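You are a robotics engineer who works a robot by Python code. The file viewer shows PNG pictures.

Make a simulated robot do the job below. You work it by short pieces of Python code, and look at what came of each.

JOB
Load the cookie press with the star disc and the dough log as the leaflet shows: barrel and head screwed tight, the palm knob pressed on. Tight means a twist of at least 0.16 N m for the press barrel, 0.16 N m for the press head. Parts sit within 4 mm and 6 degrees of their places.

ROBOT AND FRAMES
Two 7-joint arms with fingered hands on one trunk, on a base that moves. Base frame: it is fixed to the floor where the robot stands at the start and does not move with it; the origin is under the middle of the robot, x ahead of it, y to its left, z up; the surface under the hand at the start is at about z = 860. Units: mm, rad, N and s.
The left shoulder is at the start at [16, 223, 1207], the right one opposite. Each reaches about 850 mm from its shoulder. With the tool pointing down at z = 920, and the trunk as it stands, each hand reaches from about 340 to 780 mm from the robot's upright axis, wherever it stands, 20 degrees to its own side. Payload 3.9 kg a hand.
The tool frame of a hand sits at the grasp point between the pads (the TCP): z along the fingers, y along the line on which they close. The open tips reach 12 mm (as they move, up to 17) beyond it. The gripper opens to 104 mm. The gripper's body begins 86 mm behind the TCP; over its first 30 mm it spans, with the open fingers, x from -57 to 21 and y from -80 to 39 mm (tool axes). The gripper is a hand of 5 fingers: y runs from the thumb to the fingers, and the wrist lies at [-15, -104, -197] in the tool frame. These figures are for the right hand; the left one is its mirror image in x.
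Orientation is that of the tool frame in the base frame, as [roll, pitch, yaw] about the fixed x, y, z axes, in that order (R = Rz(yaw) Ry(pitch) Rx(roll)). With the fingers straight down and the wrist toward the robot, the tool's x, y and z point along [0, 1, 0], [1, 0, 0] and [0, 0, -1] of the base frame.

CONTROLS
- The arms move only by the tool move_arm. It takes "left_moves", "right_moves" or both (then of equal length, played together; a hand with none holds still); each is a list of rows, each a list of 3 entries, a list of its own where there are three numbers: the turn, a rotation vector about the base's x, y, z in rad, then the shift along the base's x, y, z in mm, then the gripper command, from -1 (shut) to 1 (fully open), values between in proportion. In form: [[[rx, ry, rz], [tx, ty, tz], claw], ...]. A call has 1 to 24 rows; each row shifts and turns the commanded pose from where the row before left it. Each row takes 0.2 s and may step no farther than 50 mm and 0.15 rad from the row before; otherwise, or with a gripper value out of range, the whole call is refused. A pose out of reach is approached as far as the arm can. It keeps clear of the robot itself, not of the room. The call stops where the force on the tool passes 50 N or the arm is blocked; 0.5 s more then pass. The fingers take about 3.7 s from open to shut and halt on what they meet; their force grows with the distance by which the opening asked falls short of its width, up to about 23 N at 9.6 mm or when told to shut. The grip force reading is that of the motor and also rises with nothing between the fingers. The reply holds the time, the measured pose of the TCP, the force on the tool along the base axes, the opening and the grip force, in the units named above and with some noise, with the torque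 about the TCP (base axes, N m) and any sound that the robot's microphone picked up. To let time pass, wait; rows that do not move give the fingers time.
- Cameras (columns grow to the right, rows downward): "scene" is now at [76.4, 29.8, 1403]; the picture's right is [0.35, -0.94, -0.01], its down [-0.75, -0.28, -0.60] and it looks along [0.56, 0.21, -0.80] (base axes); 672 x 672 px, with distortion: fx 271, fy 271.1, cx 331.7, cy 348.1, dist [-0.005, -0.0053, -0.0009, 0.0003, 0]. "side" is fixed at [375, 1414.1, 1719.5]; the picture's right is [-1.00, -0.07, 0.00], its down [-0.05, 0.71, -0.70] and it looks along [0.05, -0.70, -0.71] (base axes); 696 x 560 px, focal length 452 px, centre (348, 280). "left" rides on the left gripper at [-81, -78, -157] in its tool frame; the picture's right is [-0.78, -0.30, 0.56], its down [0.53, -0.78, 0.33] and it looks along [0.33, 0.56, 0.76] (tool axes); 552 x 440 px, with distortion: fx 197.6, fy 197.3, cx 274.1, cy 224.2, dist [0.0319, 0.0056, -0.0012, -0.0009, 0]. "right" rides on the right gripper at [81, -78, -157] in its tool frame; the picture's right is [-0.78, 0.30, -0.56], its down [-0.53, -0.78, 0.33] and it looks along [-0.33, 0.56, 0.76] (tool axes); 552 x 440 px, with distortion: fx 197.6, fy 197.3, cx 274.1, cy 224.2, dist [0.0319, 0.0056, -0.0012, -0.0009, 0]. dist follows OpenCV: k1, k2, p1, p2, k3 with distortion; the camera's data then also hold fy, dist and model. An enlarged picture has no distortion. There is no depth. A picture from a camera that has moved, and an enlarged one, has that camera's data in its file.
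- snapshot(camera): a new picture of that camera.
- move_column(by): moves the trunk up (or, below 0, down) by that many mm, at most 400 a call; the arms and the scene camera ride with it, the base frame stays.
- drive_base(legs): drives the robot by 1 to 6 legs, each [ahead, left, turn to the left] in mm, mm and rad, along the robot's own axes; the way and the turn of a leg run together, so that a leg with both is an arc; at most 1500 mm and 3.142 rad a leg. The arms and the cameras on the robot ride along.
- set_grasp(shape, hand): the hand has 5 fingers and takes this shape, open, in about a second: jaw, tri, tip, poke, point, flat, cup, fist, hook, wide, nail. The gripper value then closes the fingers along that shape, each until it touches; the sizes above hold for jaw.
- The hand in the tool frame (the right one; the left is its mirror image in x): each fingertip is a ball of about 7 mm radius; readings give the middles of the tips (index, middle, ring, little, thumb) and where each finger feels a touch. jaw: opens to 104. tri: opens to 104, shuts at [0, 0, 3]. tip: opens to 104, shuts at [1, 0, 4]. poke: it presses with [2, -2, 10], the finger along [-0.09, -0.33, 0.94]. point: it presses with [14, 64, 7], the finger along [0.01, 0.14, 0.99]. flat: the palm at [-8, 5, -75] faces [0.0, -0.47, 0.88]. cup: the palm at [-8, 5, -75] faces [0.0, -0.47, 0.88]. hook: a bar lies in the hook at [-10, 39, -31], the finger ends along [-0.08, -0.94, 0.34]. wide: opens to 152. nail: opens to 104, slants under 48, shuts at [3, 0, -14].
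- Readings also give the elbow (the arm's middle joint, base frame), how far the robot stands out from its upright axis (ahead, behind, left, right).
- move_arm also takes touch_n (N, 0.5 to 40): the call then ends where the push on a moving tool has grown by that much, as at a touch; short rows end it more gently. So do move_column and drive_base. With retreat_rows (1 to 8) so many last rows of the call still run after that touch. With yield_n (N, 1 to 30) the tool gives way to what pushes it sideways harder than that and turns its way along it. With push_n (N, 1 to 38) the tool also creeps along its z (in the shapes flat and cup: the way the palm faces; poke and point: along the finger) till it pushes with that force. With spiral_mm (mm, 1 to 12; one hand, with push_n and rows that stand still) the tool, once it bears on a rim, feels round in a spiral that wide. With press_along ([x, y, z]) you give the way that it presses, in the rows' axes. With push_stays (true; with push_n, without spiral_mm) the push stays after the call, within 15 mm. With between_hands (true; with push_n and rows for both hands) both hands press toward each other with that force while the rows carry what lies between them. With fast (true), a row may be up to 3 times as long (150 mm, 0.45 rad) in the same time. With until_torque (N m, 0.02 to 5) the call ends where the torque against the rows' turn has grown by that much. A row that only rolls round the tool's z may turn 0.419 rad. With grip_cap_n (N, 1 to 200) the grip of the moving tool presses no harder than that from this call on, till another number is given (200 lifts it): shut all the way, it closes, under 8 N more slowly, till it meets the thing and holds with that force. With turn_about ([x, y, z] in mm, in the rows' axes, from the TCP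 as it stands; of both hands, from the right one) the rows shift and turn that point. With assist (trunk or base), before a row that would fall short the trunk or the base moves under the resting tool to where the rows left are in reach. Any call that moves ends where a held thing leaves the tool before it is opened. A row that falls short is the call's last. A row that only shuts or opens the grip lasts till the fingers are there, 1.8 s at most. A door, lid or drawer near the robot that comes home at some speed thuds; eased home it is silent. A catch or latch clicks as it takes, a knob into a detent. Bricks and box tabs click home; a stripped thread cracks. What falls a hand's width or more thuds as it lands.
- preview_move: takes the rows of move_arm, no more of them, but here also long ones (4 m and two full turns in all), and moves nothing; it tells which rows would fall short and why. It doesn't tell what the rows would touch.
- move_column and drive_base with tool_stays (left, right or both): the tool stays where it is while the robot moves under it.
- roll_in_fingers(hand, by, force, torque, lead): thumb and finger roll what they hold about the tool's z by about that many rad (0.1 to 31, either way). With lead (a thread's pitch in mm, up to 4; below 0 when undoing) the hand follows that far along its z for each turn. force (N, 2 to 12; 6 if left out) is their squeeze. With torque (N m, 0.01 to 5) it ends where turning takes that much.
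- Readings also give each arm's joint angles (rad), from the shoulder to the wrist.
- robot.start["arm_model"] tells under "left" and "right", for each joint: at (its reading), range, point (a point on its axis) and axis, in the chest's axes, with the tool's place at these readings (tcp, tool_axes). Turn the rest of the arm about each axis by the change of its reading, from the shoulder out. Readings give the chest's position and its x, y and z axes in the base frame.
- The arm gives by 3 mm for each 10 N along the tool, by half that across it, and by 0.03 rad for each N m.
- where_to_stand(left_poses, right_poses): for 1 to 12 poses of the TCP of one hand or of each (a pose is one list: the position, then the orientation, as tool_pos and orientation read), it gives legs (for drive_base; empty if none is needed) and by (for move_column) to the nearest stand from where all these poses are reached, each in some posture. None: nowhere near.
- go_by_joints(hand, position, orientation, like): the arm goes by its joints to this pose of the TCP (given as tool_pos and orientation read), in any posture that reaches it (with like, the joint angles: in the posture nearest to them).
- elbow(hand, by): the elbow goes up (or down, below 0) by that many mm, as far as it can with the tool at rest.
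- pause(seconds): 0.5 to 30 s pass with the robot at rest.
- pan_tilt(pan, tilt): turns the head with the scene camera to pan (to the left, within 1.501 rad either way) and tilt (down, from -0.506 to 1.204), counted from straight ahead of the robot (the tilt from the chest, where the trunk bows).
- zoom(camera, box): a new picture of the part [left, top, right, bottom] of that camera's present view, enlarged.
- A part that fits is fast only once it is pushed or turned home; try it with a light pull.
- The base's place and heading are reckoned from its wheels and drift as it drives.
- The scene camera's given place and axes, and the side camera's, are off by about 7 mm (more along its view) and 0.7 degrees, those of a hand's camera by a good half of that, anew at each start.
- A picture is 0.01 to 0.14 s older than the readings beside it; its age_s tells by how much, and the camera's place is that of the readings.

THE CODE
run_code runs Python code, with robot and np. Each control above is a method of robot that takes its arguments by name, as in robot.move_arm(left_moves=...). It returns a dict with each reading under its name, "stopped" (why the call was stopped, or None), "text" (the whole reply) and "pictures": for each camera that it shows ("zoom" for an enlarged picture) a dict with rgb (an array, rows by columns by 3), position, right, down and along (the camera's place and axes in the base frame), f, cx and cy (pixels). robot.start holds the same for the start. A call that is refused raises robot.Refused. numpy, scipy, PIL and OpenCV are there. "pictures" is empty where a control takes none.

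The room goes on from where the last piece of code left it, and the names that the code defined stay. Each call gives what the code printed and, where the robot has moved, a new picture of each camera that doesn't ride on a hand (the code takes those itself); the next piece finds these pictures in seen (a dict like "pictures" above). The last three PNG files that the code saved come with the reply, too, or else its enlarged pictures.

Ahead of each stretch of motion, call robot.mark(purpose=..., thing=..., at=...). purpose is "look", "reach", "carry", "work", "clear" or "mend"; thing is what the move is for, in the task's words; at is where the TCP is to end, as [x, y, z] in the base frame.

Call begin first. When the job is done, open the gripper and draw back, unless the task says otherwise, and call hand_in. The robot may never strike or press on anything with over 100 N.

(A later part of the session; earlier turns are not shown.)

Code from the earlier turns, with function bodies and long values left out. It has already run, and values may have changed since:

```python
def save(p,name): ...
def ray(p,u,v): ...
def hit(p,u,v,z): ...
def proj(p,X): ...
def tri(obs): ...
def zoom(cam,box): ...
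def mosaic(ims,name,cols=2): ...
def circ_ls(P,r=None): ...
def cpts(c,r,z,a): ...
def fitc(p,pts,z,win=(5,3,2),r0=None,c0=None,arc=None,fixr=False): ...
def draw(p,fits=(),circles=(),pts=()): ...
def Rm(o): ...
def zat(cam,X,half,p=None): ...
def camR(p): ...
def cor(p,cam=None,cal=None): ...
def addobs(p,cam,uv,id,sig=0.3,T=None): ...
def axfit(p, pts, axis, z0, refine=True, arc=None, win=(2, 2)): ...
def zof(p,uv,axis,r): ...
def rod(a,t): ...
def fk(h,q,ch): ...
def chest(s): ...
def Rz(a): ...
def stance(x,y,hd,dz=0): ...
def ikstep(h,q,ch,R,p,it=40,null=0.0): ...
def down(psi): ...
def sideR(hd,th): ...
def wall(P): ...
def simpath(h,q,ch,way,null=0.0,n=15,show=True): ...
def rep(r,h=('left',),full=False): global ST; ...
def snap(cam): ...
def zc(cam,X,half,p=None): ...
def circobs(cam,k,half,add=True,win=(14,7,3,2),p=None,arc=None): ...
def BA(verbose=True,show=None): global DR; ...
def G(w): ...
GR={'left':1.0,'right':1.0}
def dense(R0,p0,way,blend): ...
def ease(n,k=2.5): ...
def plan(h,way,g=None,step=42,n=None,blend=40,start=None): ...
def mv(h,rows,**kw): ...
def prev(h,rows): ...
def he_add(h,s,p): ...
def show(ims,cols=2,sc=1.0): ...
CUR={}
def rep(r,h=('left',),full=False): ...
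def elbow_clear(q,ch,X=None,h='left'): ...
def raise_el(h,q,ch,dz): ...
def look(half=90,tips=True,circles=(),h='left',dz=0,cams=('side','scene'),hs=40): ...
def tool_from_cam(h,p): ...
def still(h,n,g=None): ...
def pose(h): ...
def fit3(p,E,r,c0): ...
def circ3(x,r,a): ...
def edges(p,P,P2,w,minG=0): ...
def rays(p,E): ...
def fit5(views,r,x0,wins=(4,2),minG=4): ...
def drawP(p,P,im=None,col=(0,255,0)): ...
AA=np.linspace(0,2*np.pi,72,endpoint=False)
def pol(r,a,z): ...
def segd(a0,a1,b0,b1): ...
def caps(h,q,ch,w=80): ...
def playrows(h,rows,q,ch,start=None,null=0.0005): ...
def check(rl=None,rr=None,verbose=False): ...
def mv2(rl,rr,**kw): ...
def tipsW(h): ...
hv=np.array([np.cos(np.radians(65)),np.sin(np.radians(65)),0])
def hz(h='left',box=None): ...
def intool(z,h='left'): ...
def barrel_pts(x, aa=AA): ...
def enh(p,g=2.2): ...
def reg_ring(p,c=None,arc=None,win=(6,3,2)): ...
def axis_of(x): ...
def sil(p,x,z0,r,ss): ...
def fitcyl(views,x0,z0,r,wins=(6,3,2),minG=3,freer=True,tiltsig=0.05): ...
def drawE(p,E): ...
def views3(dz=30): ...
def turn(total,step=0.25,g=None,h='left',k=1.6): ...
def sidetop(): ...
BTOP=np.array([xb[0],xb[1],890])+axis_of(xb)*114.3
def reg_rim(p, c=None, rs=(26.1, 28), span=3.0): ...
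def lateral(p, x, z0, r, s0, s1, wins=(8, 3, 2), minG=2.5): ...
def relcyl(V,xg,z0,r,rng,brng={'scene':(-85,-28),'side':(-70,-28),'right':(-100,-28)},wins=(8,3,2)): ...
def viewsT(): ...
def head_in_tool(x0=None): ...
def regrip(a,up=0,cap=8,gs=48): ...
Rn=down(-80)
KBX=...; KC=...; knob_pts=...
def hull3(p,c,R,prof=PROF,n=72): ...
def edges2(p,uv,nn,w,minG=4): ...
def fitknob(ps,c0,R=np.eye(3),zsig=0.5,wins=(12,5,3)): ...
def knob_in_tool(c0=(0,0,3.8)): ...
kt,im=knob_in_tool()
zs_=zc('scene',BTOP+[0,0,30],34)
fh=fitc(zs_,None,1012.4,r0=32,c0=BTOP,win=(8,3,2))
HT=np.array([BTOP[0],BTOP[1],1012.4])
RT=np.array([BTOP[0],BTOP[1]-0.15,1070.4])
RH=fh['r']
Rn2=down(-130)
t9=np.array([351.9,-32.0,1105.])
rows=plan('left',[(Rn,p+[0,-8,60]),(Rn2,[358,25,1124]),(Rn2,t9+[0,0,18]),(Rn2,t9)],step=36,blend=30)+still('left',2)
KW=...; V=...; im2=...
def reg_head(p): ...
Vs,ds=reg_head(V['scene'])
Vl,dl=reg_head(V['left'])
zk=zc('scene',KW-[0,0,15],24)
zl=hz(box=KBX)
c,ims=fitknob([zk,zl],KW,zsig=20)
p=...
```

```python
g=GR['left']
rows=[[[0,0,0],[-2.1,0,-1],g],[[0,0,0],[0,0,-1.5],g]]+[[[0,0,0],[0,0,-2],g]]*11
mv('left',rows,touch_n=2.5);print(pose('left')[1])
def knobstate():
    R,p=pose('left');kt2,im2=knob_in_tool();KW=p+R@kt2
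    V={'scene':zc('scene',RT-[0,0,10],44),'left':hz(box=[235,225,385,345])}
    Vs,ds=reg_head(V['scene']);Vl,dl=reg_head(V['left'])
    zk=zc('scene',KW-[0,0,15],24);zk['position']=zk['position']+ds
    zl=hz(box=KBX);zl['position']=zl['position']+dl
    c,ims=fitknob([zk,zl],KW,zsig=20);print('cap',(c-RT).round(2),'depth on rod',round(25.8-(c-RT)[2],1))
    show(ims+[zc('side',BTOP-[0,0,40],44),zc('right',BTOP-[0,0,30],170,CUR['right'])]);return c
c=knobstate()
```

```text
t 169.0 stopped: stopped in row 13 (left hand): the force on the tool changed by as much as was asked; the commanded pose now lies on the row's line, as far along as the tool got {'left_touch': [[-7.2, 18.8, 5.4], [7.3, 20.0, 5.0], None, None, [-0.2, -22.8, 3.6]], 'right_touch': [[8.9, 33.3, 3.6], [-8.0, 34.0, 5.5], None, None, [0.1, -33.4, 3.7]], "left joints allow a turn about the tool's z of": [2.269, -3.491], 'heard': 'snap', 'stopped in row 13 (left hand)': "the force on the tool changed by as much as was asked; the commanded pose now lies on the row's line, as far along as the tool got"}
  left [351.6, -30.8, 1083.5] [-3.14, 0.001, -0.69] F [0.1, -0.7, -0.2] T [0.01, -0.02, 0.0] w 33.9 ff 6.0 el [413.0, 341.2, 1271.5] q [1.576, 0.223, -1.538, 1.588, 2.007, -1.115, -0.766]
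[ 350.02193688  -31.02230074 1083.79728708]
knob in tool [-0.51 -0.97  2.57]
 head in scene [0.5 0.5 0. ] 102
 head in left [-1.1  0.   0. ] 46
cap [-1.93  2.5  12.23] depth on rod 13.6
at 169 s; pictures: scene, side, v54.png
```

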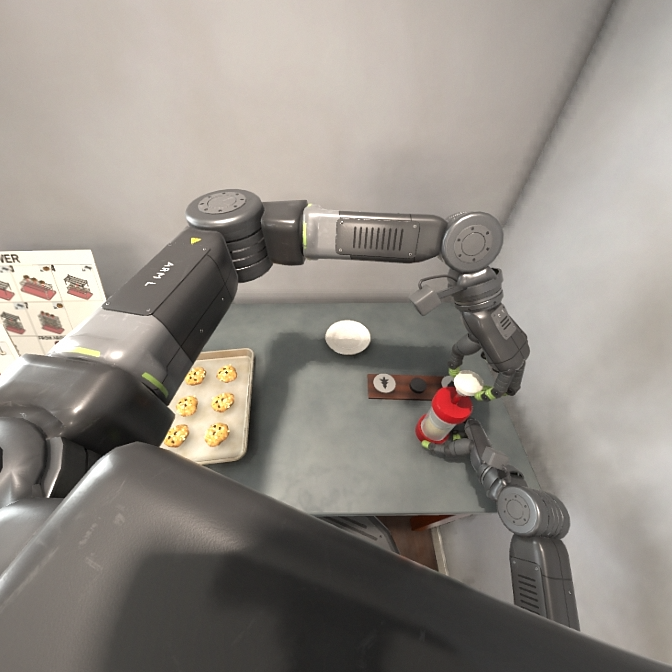

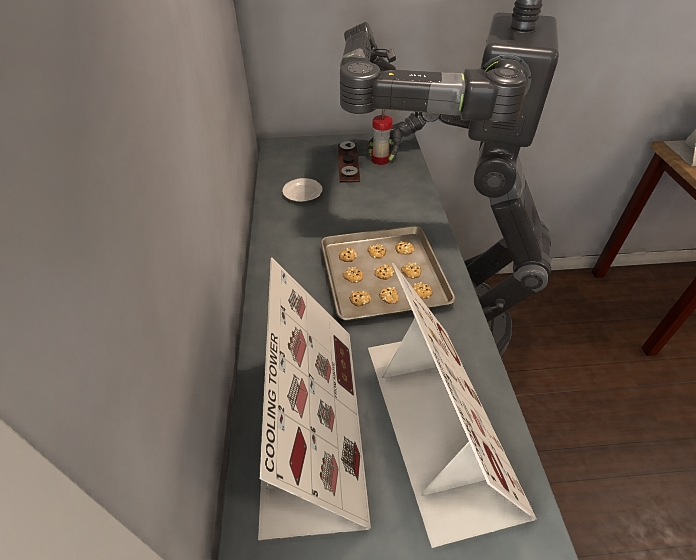

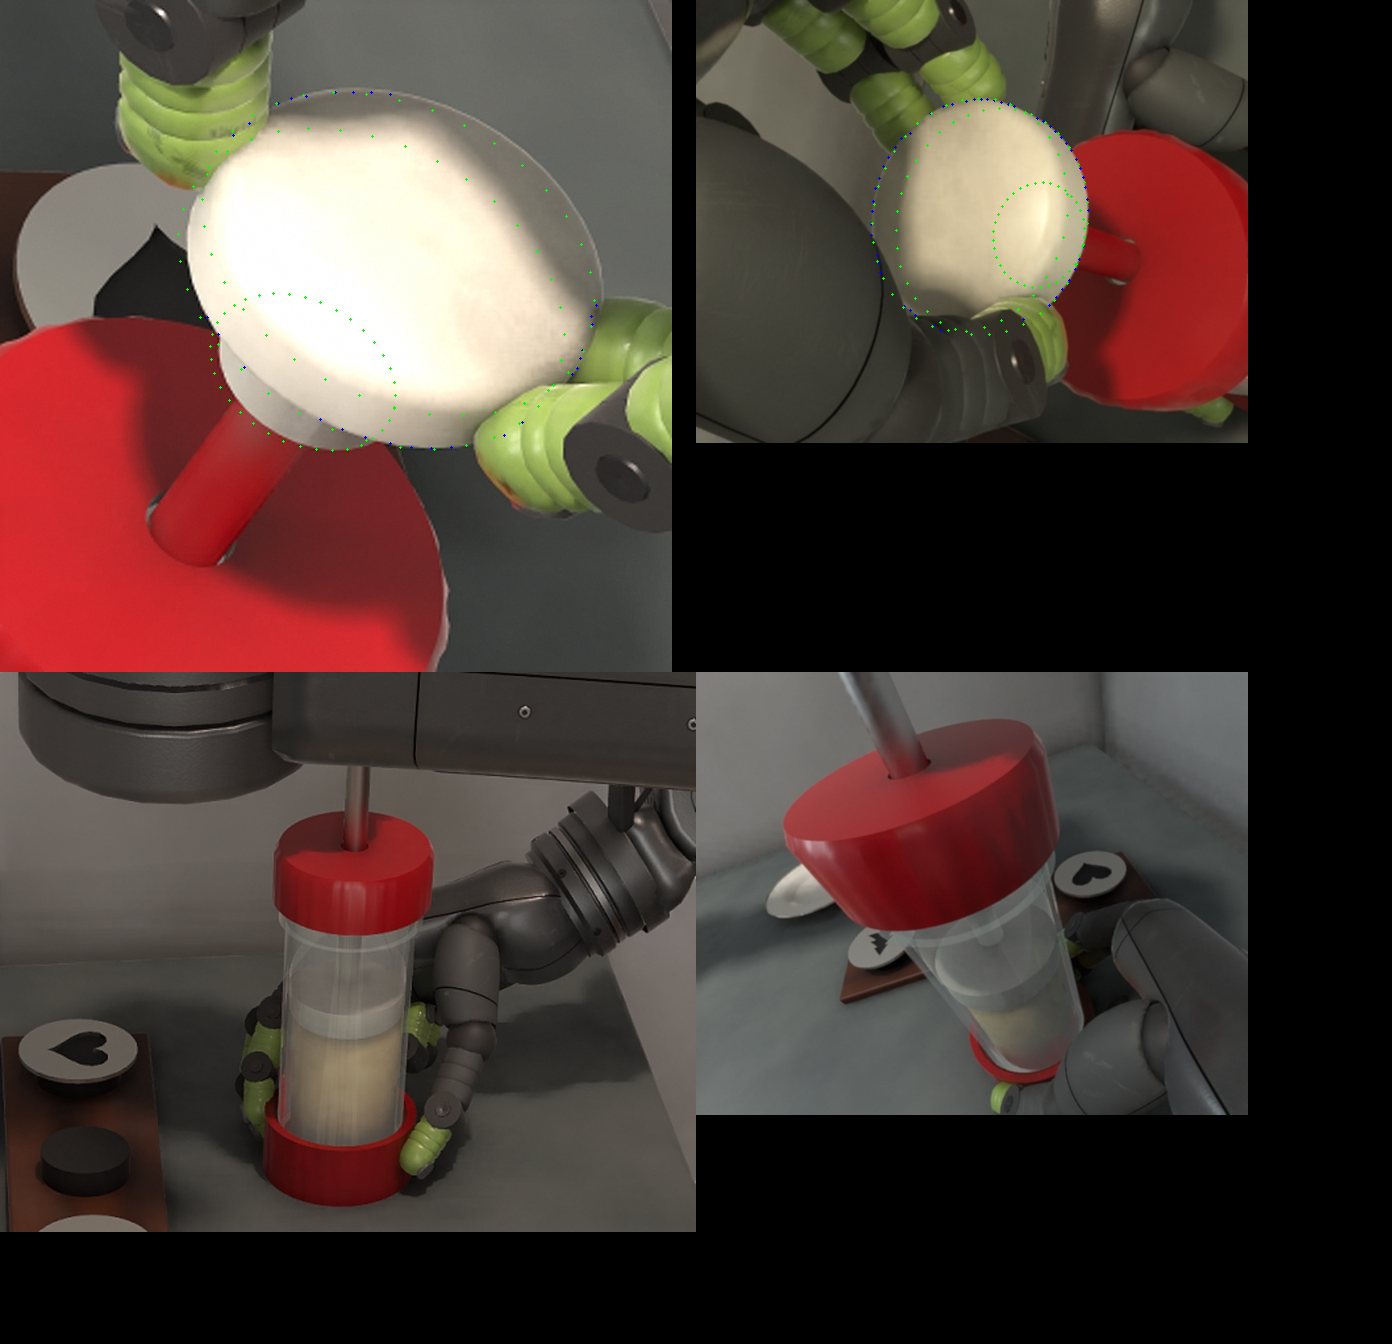

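```python
robot.mark(purpose='work',thing='palm knob',at=[351,-31,1082])
PBOX=[360,122,404,157]
def sidez(): z=zoom('side',PBOX);z['cam']='side';return cor(z)
a0=sidez()
mv('left',[[[0,0,0],[0.4,-0.6,-1],g]]+[[[0,0,0],[0,0,-1],g]]*3);print(pose('left')[1]);a1=sidez();k1,im1=knob_in_tool()
show([a0,a1,im1])
```

```text
t 170.1 stopped: None {'left_touch': [[-6.9, 19.5, 5.0], [6.5, 18.4, 4.1], None, None, [0.0, -21.8, 4.2]], 'right_touch': [[7.2, 33.9, 3.5], [-8.4, 34.8, 5.3], None, None, [-0.1, -32.8, 3.5]], "left joints allow a turn about the tool's z of": [2.269, -3.491]}
  left [349.3, -33.2, 1084.4] [-3.141, 0.001, -0.69] F [-1.3, 1.2, 7.0] T [0.05, -0.03, 0.0] w 34.0 ff 6.2 el [410.9, 340.4, 1270.7] q [1.573, 0.22, -1.538, 1.583, 2.004, -1.114, -0.768]
[ 349.9421932   -32.49911728 1083.95395565]
knob in tool [-0.32 -0.81  2.4 ]
at 170 s; pictures: scene, side, v55.png
```

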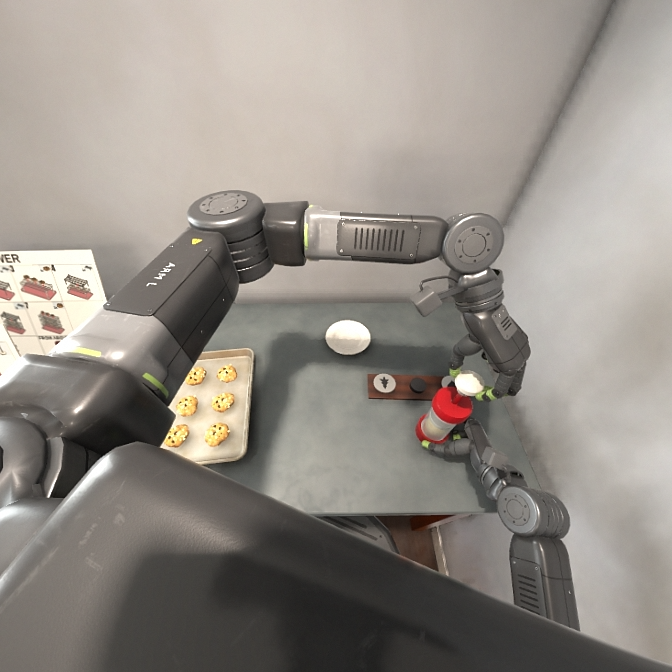

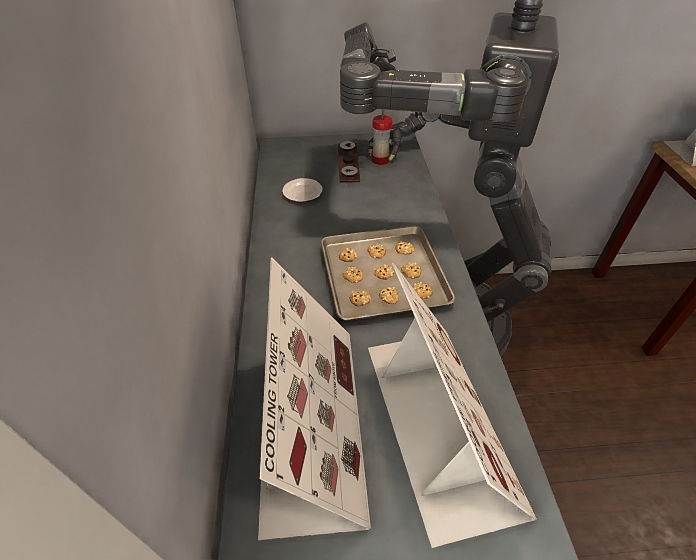

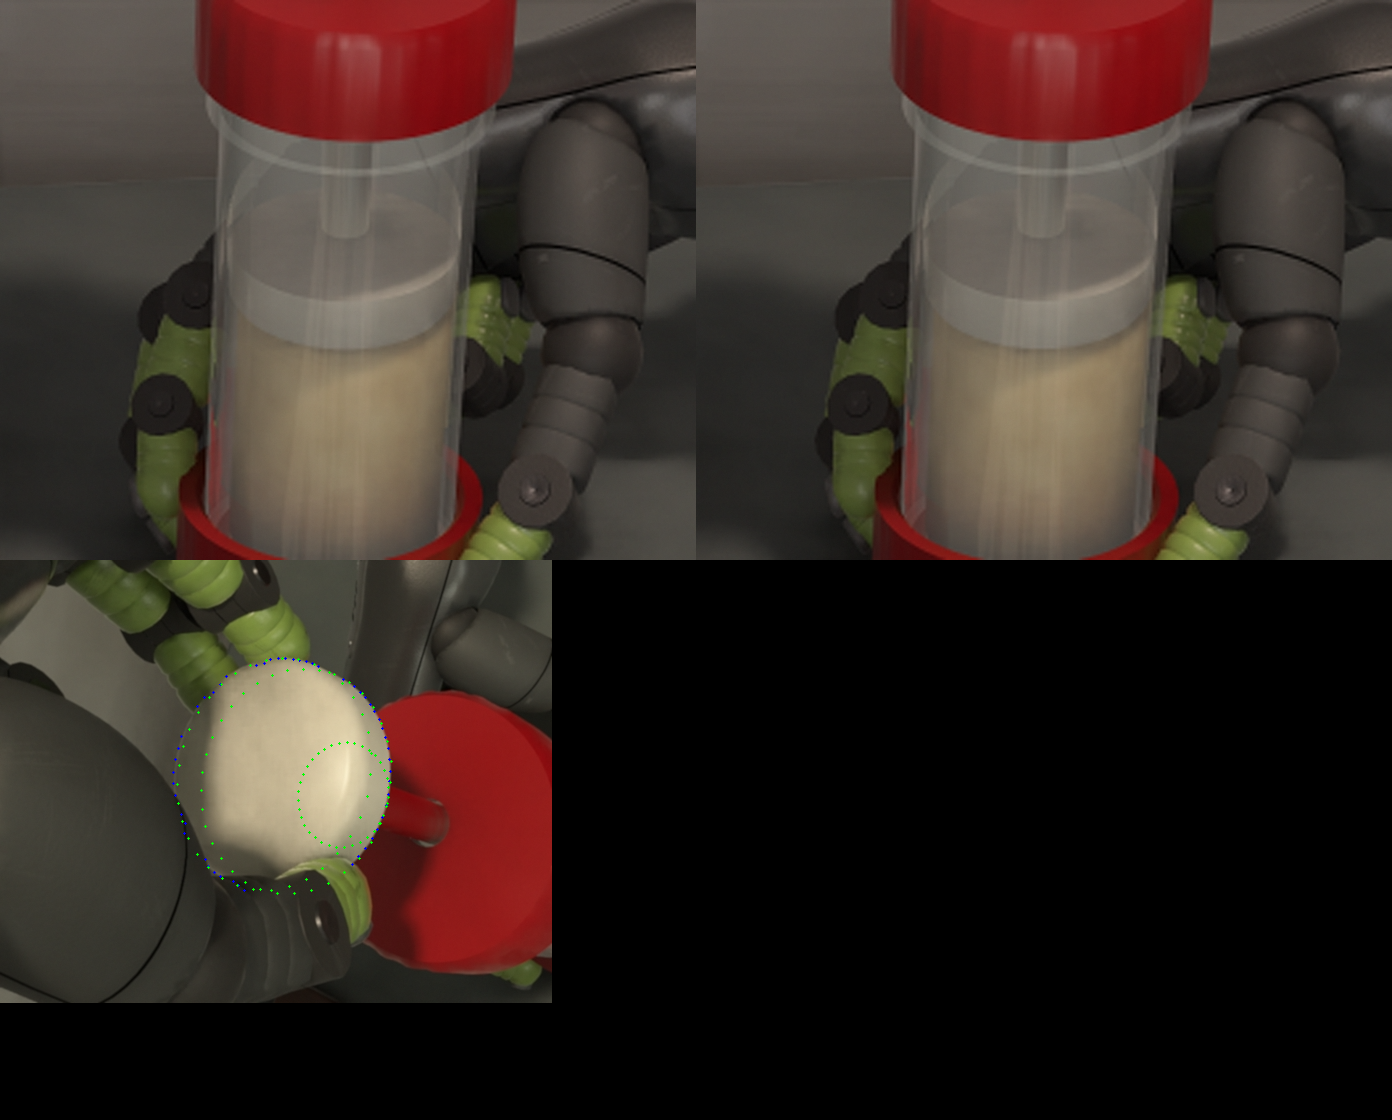

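```python
mv('left',[[[0,0,0],[0,0.2,3],g]]*3);print(pose('left')[1]);a2=sidez()
show([a0,a2])
```

```text
t 171.1 stopped: None {'left_touch': [[-7.3, 19.6, 4.7], [7.3, 18.6, 4.7], None, None, [-0.4, -22.5, 4.7]], 'right_touch': [[8.1, 34.3, 2.6], [-8.9, 33.7, 5.1], None, None, [-0.6, -33.0, 3.2]], "left joints allow a turn about the tool's z of": [2.269, -3.491]}
  left [350.8, -31.7, 1089.7] [-3.14, 0.001, -0.69] F [0.1, 0.2, -0.9] T [0.02, -0.02, 0.02] w 34.0 ff 5.8 el [414.8, 343.7, 1273.7] q [1.58, 0.222, -1.529, 1.585, 2.009, -1.124, -0.764]
[ 350.36395301  -31.32292059 1088.93991475]
at 171 s; pictures: scene, side, v56.png
```

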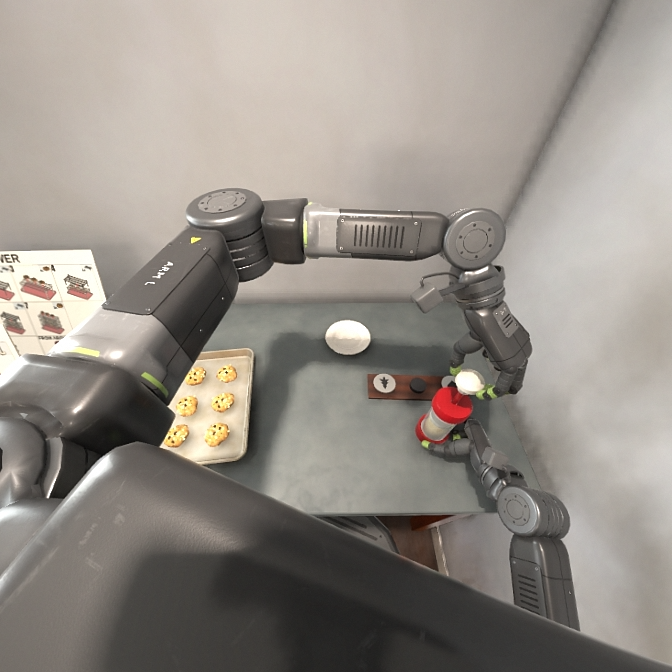

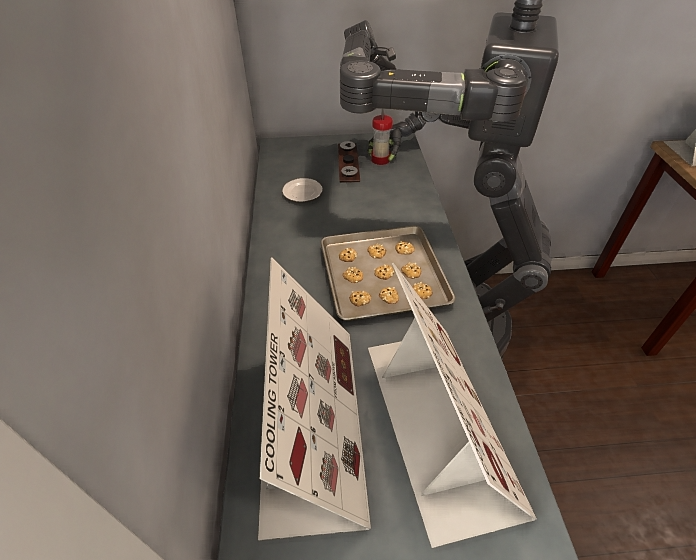

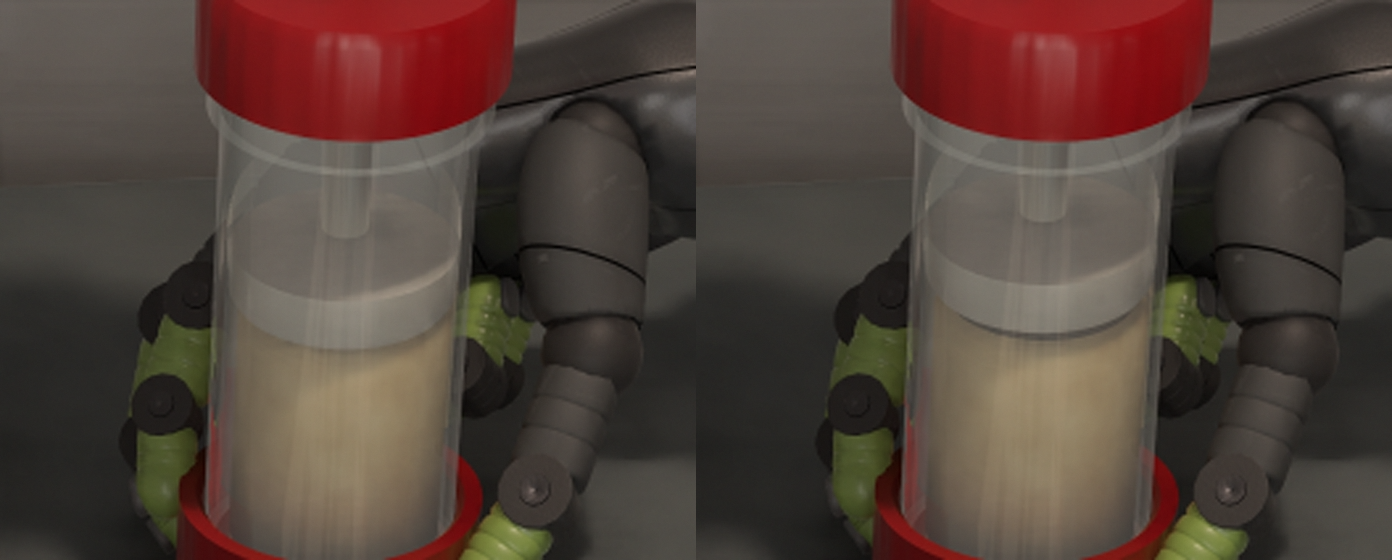

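```python
mv('left',[[[0,0,0],[0,0,-2.7],g]]*2)
robot.mark(purpose='clear',thing='cookie press',at=[430,150,1150])
mv2(still('left',1,G(70)),still('right',1,G(96)))
R,p=pose('left');Rr,pr=pose('right')
rl=plan('left',[(R,p+[0,0,50]),(down(-90),[430,150,1150])],1.0,n=10,blend=20)
rr=plan('right',[(Rr,pr-60*hv+[0,0,14]),(sideR(38,41),[335,-160,915])],1.0,n=10,blend=15)
check(rl,rr);t=robot.preview_move(left_moves=rl,right_moves=rr)['text'];print(t)
show([zc('scene',BTOP-[0,0,30],56),sidez()])
```

```text
t 171.7 stopped: None {'left_touch': [[-6.9, 18.5, 4.4], [7.0, 18.7, 5.3], None, None, [-0.3, -21.7, 3.7]], 'right_touch': [[7.5, 33.4, 3.9], [-9.1, 34.3, 5.6], None, None, [-0.7, -32.8, 2.6]], "left joints allow a turn about the tool's z of": [2.269, -3.491]}
  left [350.8, -31.5, 1084.5] [-3.141, 0.002, -0.69] F [0.0, 0.9, 0.7] T [0.01, 0.04, 0.03] w 34.0 ff 5.9 el [414.5, 342.9, 1271.0] q [1.571, 0.223, -1.532, 1.587, 2.004, -1.119, -0.766]
t 173.5 stopped: None {'left_mean force': [-0.13, -0.04, -0.02], 'right_mean force': [0.03, 0.19, 0.34], "left joints allow a turn about the tool's z of": [2.269, -3.491], "right joints allow a turn about the tool's z of": [0.698, -0.524]}
  left [351.0, -31.5, 1084.5] [-3.14, 0.001, -0.69] F [1.2, 0.4, 0.0] T [0.02, 0.03, 0.0] w 73.5 ff 0.0 el [414.5, 342.9, 1271.0] q [1.573, 0.223, -1.532, 1.587, 2.002, -1.119, -0.766]
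  right [349.8, -31.6, 877.6] [3.136, -0.855, 1.133] F [0.4, -0.6, 0.0] T [0.03, -0.01, -0.03] w 96.9 ff 0.1 el [-113.2, -121.2, 962.8] q [-0.337, 0.222, -0.105, 2.119, 0.604, -0.808, 0.585]
arms (49, 'fing', 'cam') wall (31, 'palm') rod (218, 'thumb') end elbows [ 356.  541. 1309.] [-135.  -83.  965.]
every row is in reach
left fingertips at the last pose, as now bent (base frame): [[421.0, 109.0, 1146.0], [439.0, 108.0, 1146.0], [455.0, 156.0, 1207.0], [466.0, 158.0, 1212.0], [430.0, 193.0, 1146.0]]
right fingertips at the last pose, as now bent (base frame): [[376.0, -198.0, 919.0], [367.0, -205.0, 906.0], [285.0, -190.0, 934.0], [275.0, -197.0, 929.0], [303.0, -114.0, 914.0]]
at 173 s; pictures: scene, side, v57.png
```

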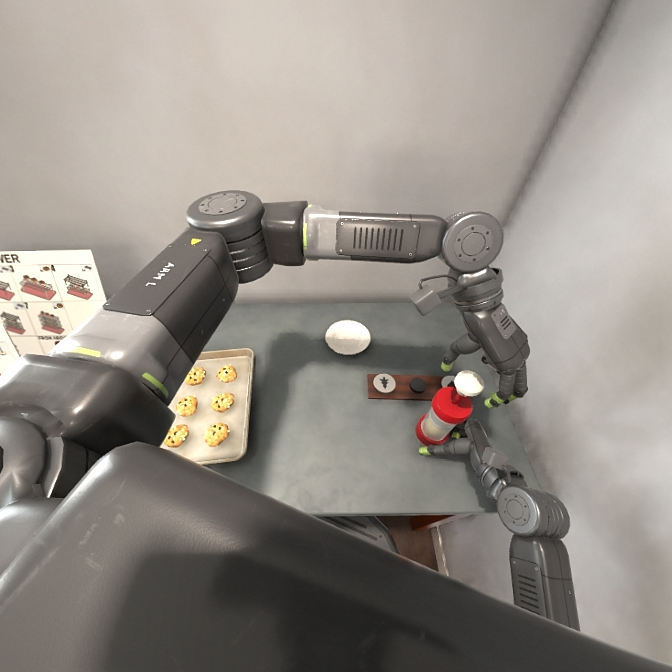

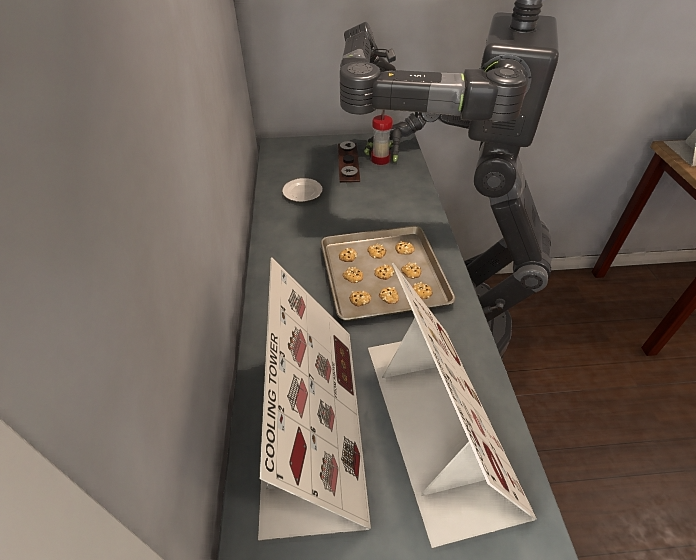

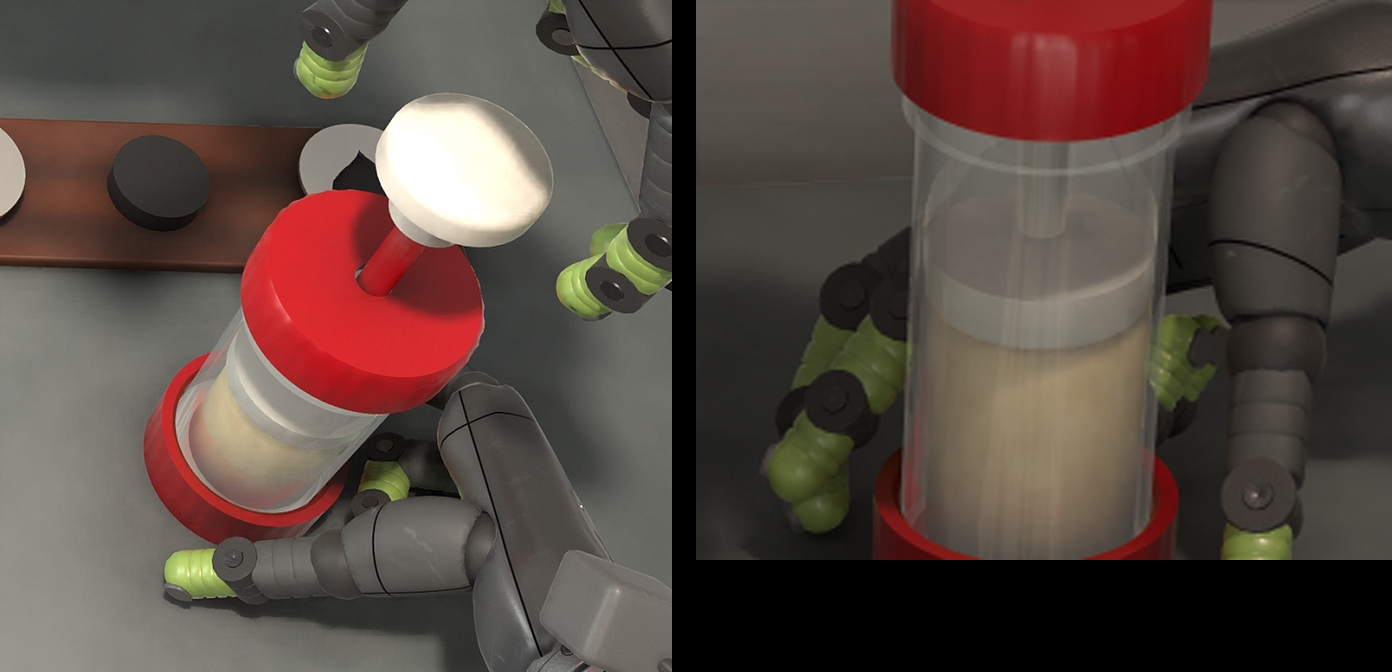

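```python
rr=plan('right',[(Rr,pr-55*hv+[0,0,14]),(sideR(40,41),[322,-146,912])],1.0,n=10,blend=15);check(rl,rr)
if robot.preview_move(left_moves=rl,right_moves=rr)['text'].startswith('every row'):
    mv2(rl,rr)
    V={'scene':zc('scene',BTOP-[0,0,10],56),'side':zc('side',BTOP-[0,0,30],50),'right':zc('right',BTOP-[0,0,50],170,CUR['right']),'left':zc('left',BTOP-[0,0,10],110,CUR['left'])}
    show(list(V.values()))
```

```text
arms (48, 'fing', 'cam') wall (44, 'palm') rod (218, 'thumb') end elbows [ 356.  541. 1309.] [-151.  -81.  972.]
t 176.7 stopped: None {"left joints allow a turn about the tool's z of": [2.793, -3.491], "right joints allow a turn about the tool's z of": [0.873, -5.411]}
  left [429.1, 150.6, 1150.9] [3.141, 0.0, -0.004] F [0.2, 1.1, 0.0] T [-0.04, -0.02, 0.0] w 102.5 ff 0.1 el [356.1, 541.0, 1313.4] q [1.756, 0.86, -1.548, 1.965, 1.906, -1.047, -0.271]
  right [321.2, -145.2, 911.5] [-3.136, -0.857, 0.695] F [-0.3, -0.1, -0.2] T [-0.02, 0.02, 0.04] w 100.9 ff 0.0 el [-156.7, -110.1, 978.9] q [-0.49, 0.201, 0.126, 2.292, 0.363, -0.798, 0.955]
at 177 s; pictures: scene, side, v58.png
```

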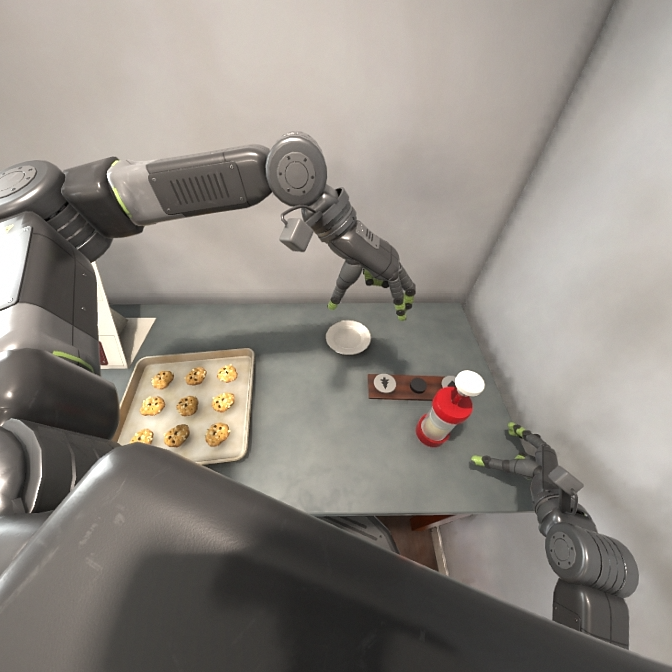

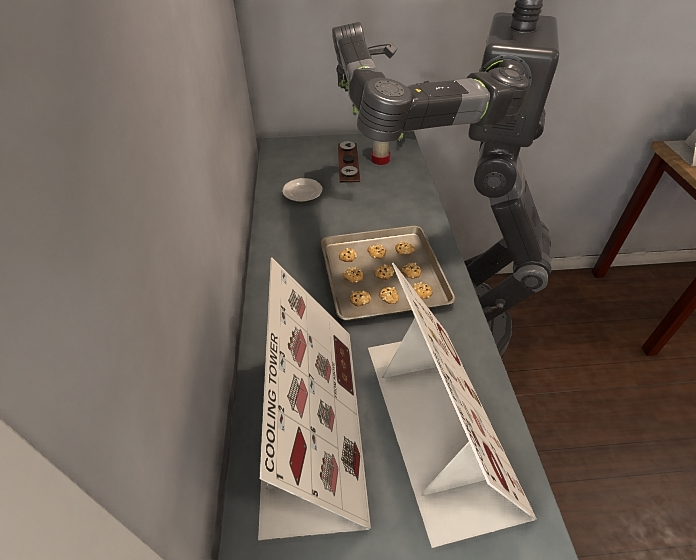

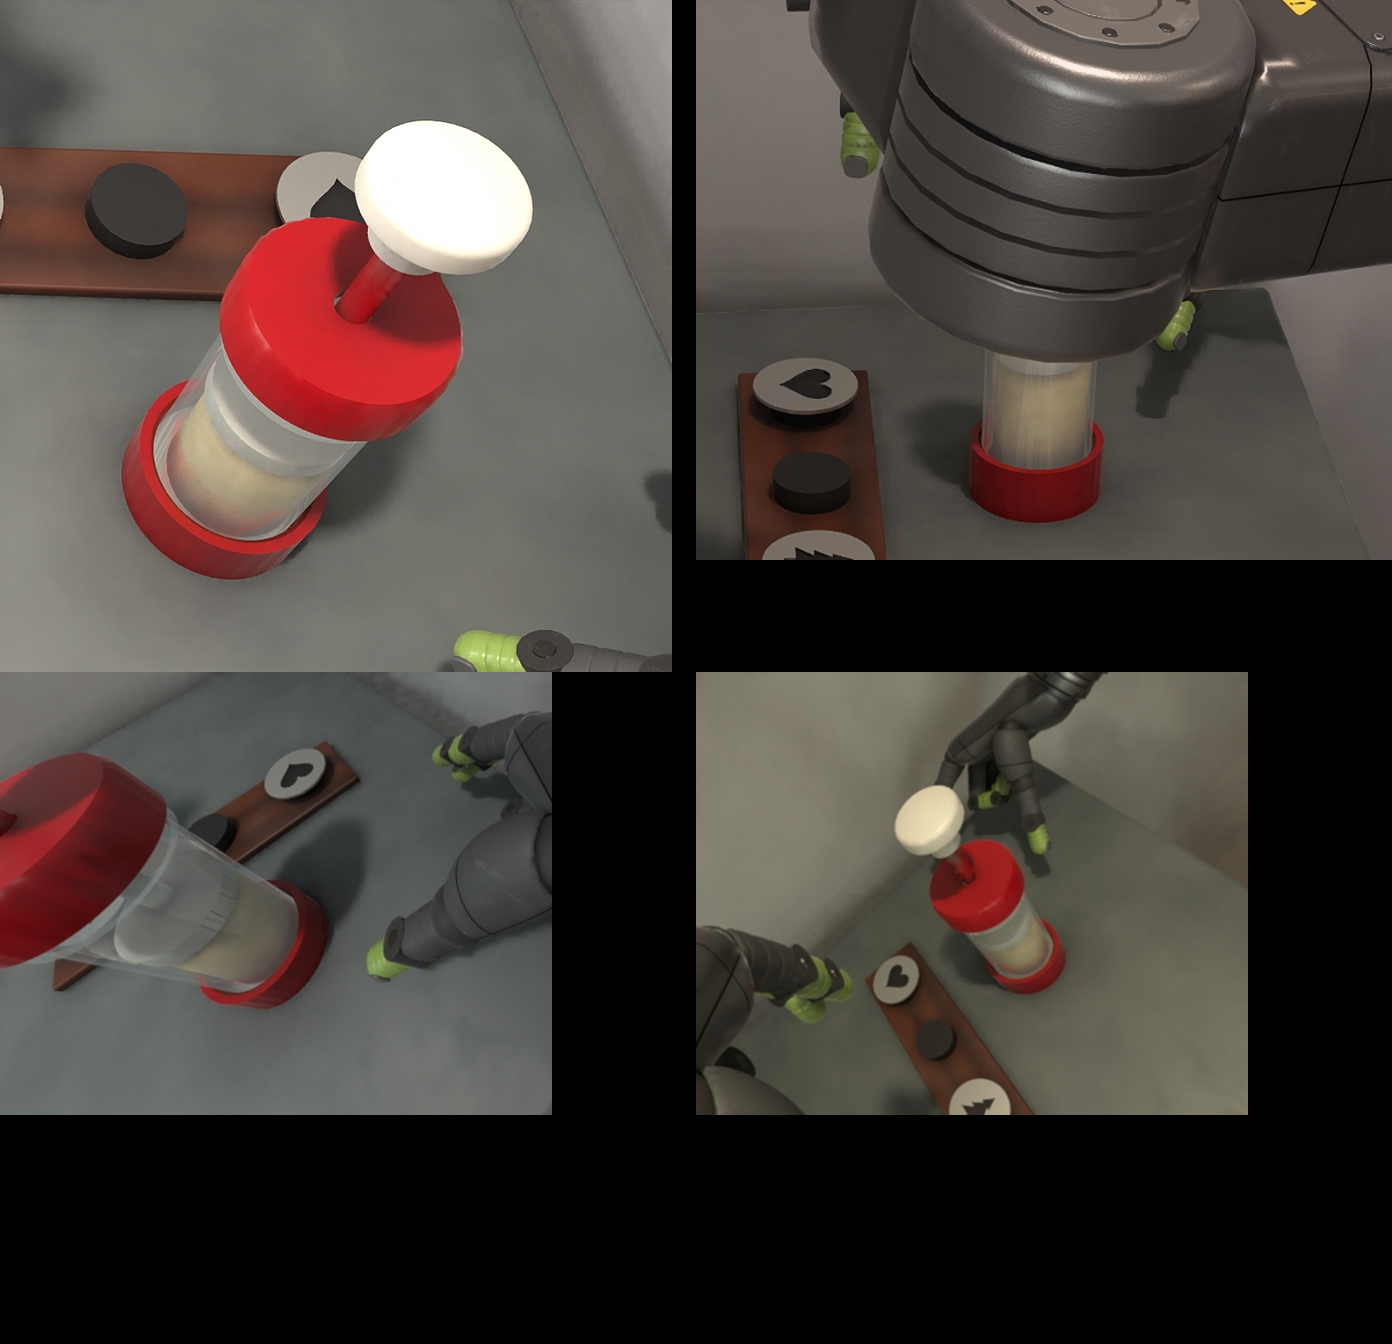

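Request:
hand_in()

```text
Handed in.
```

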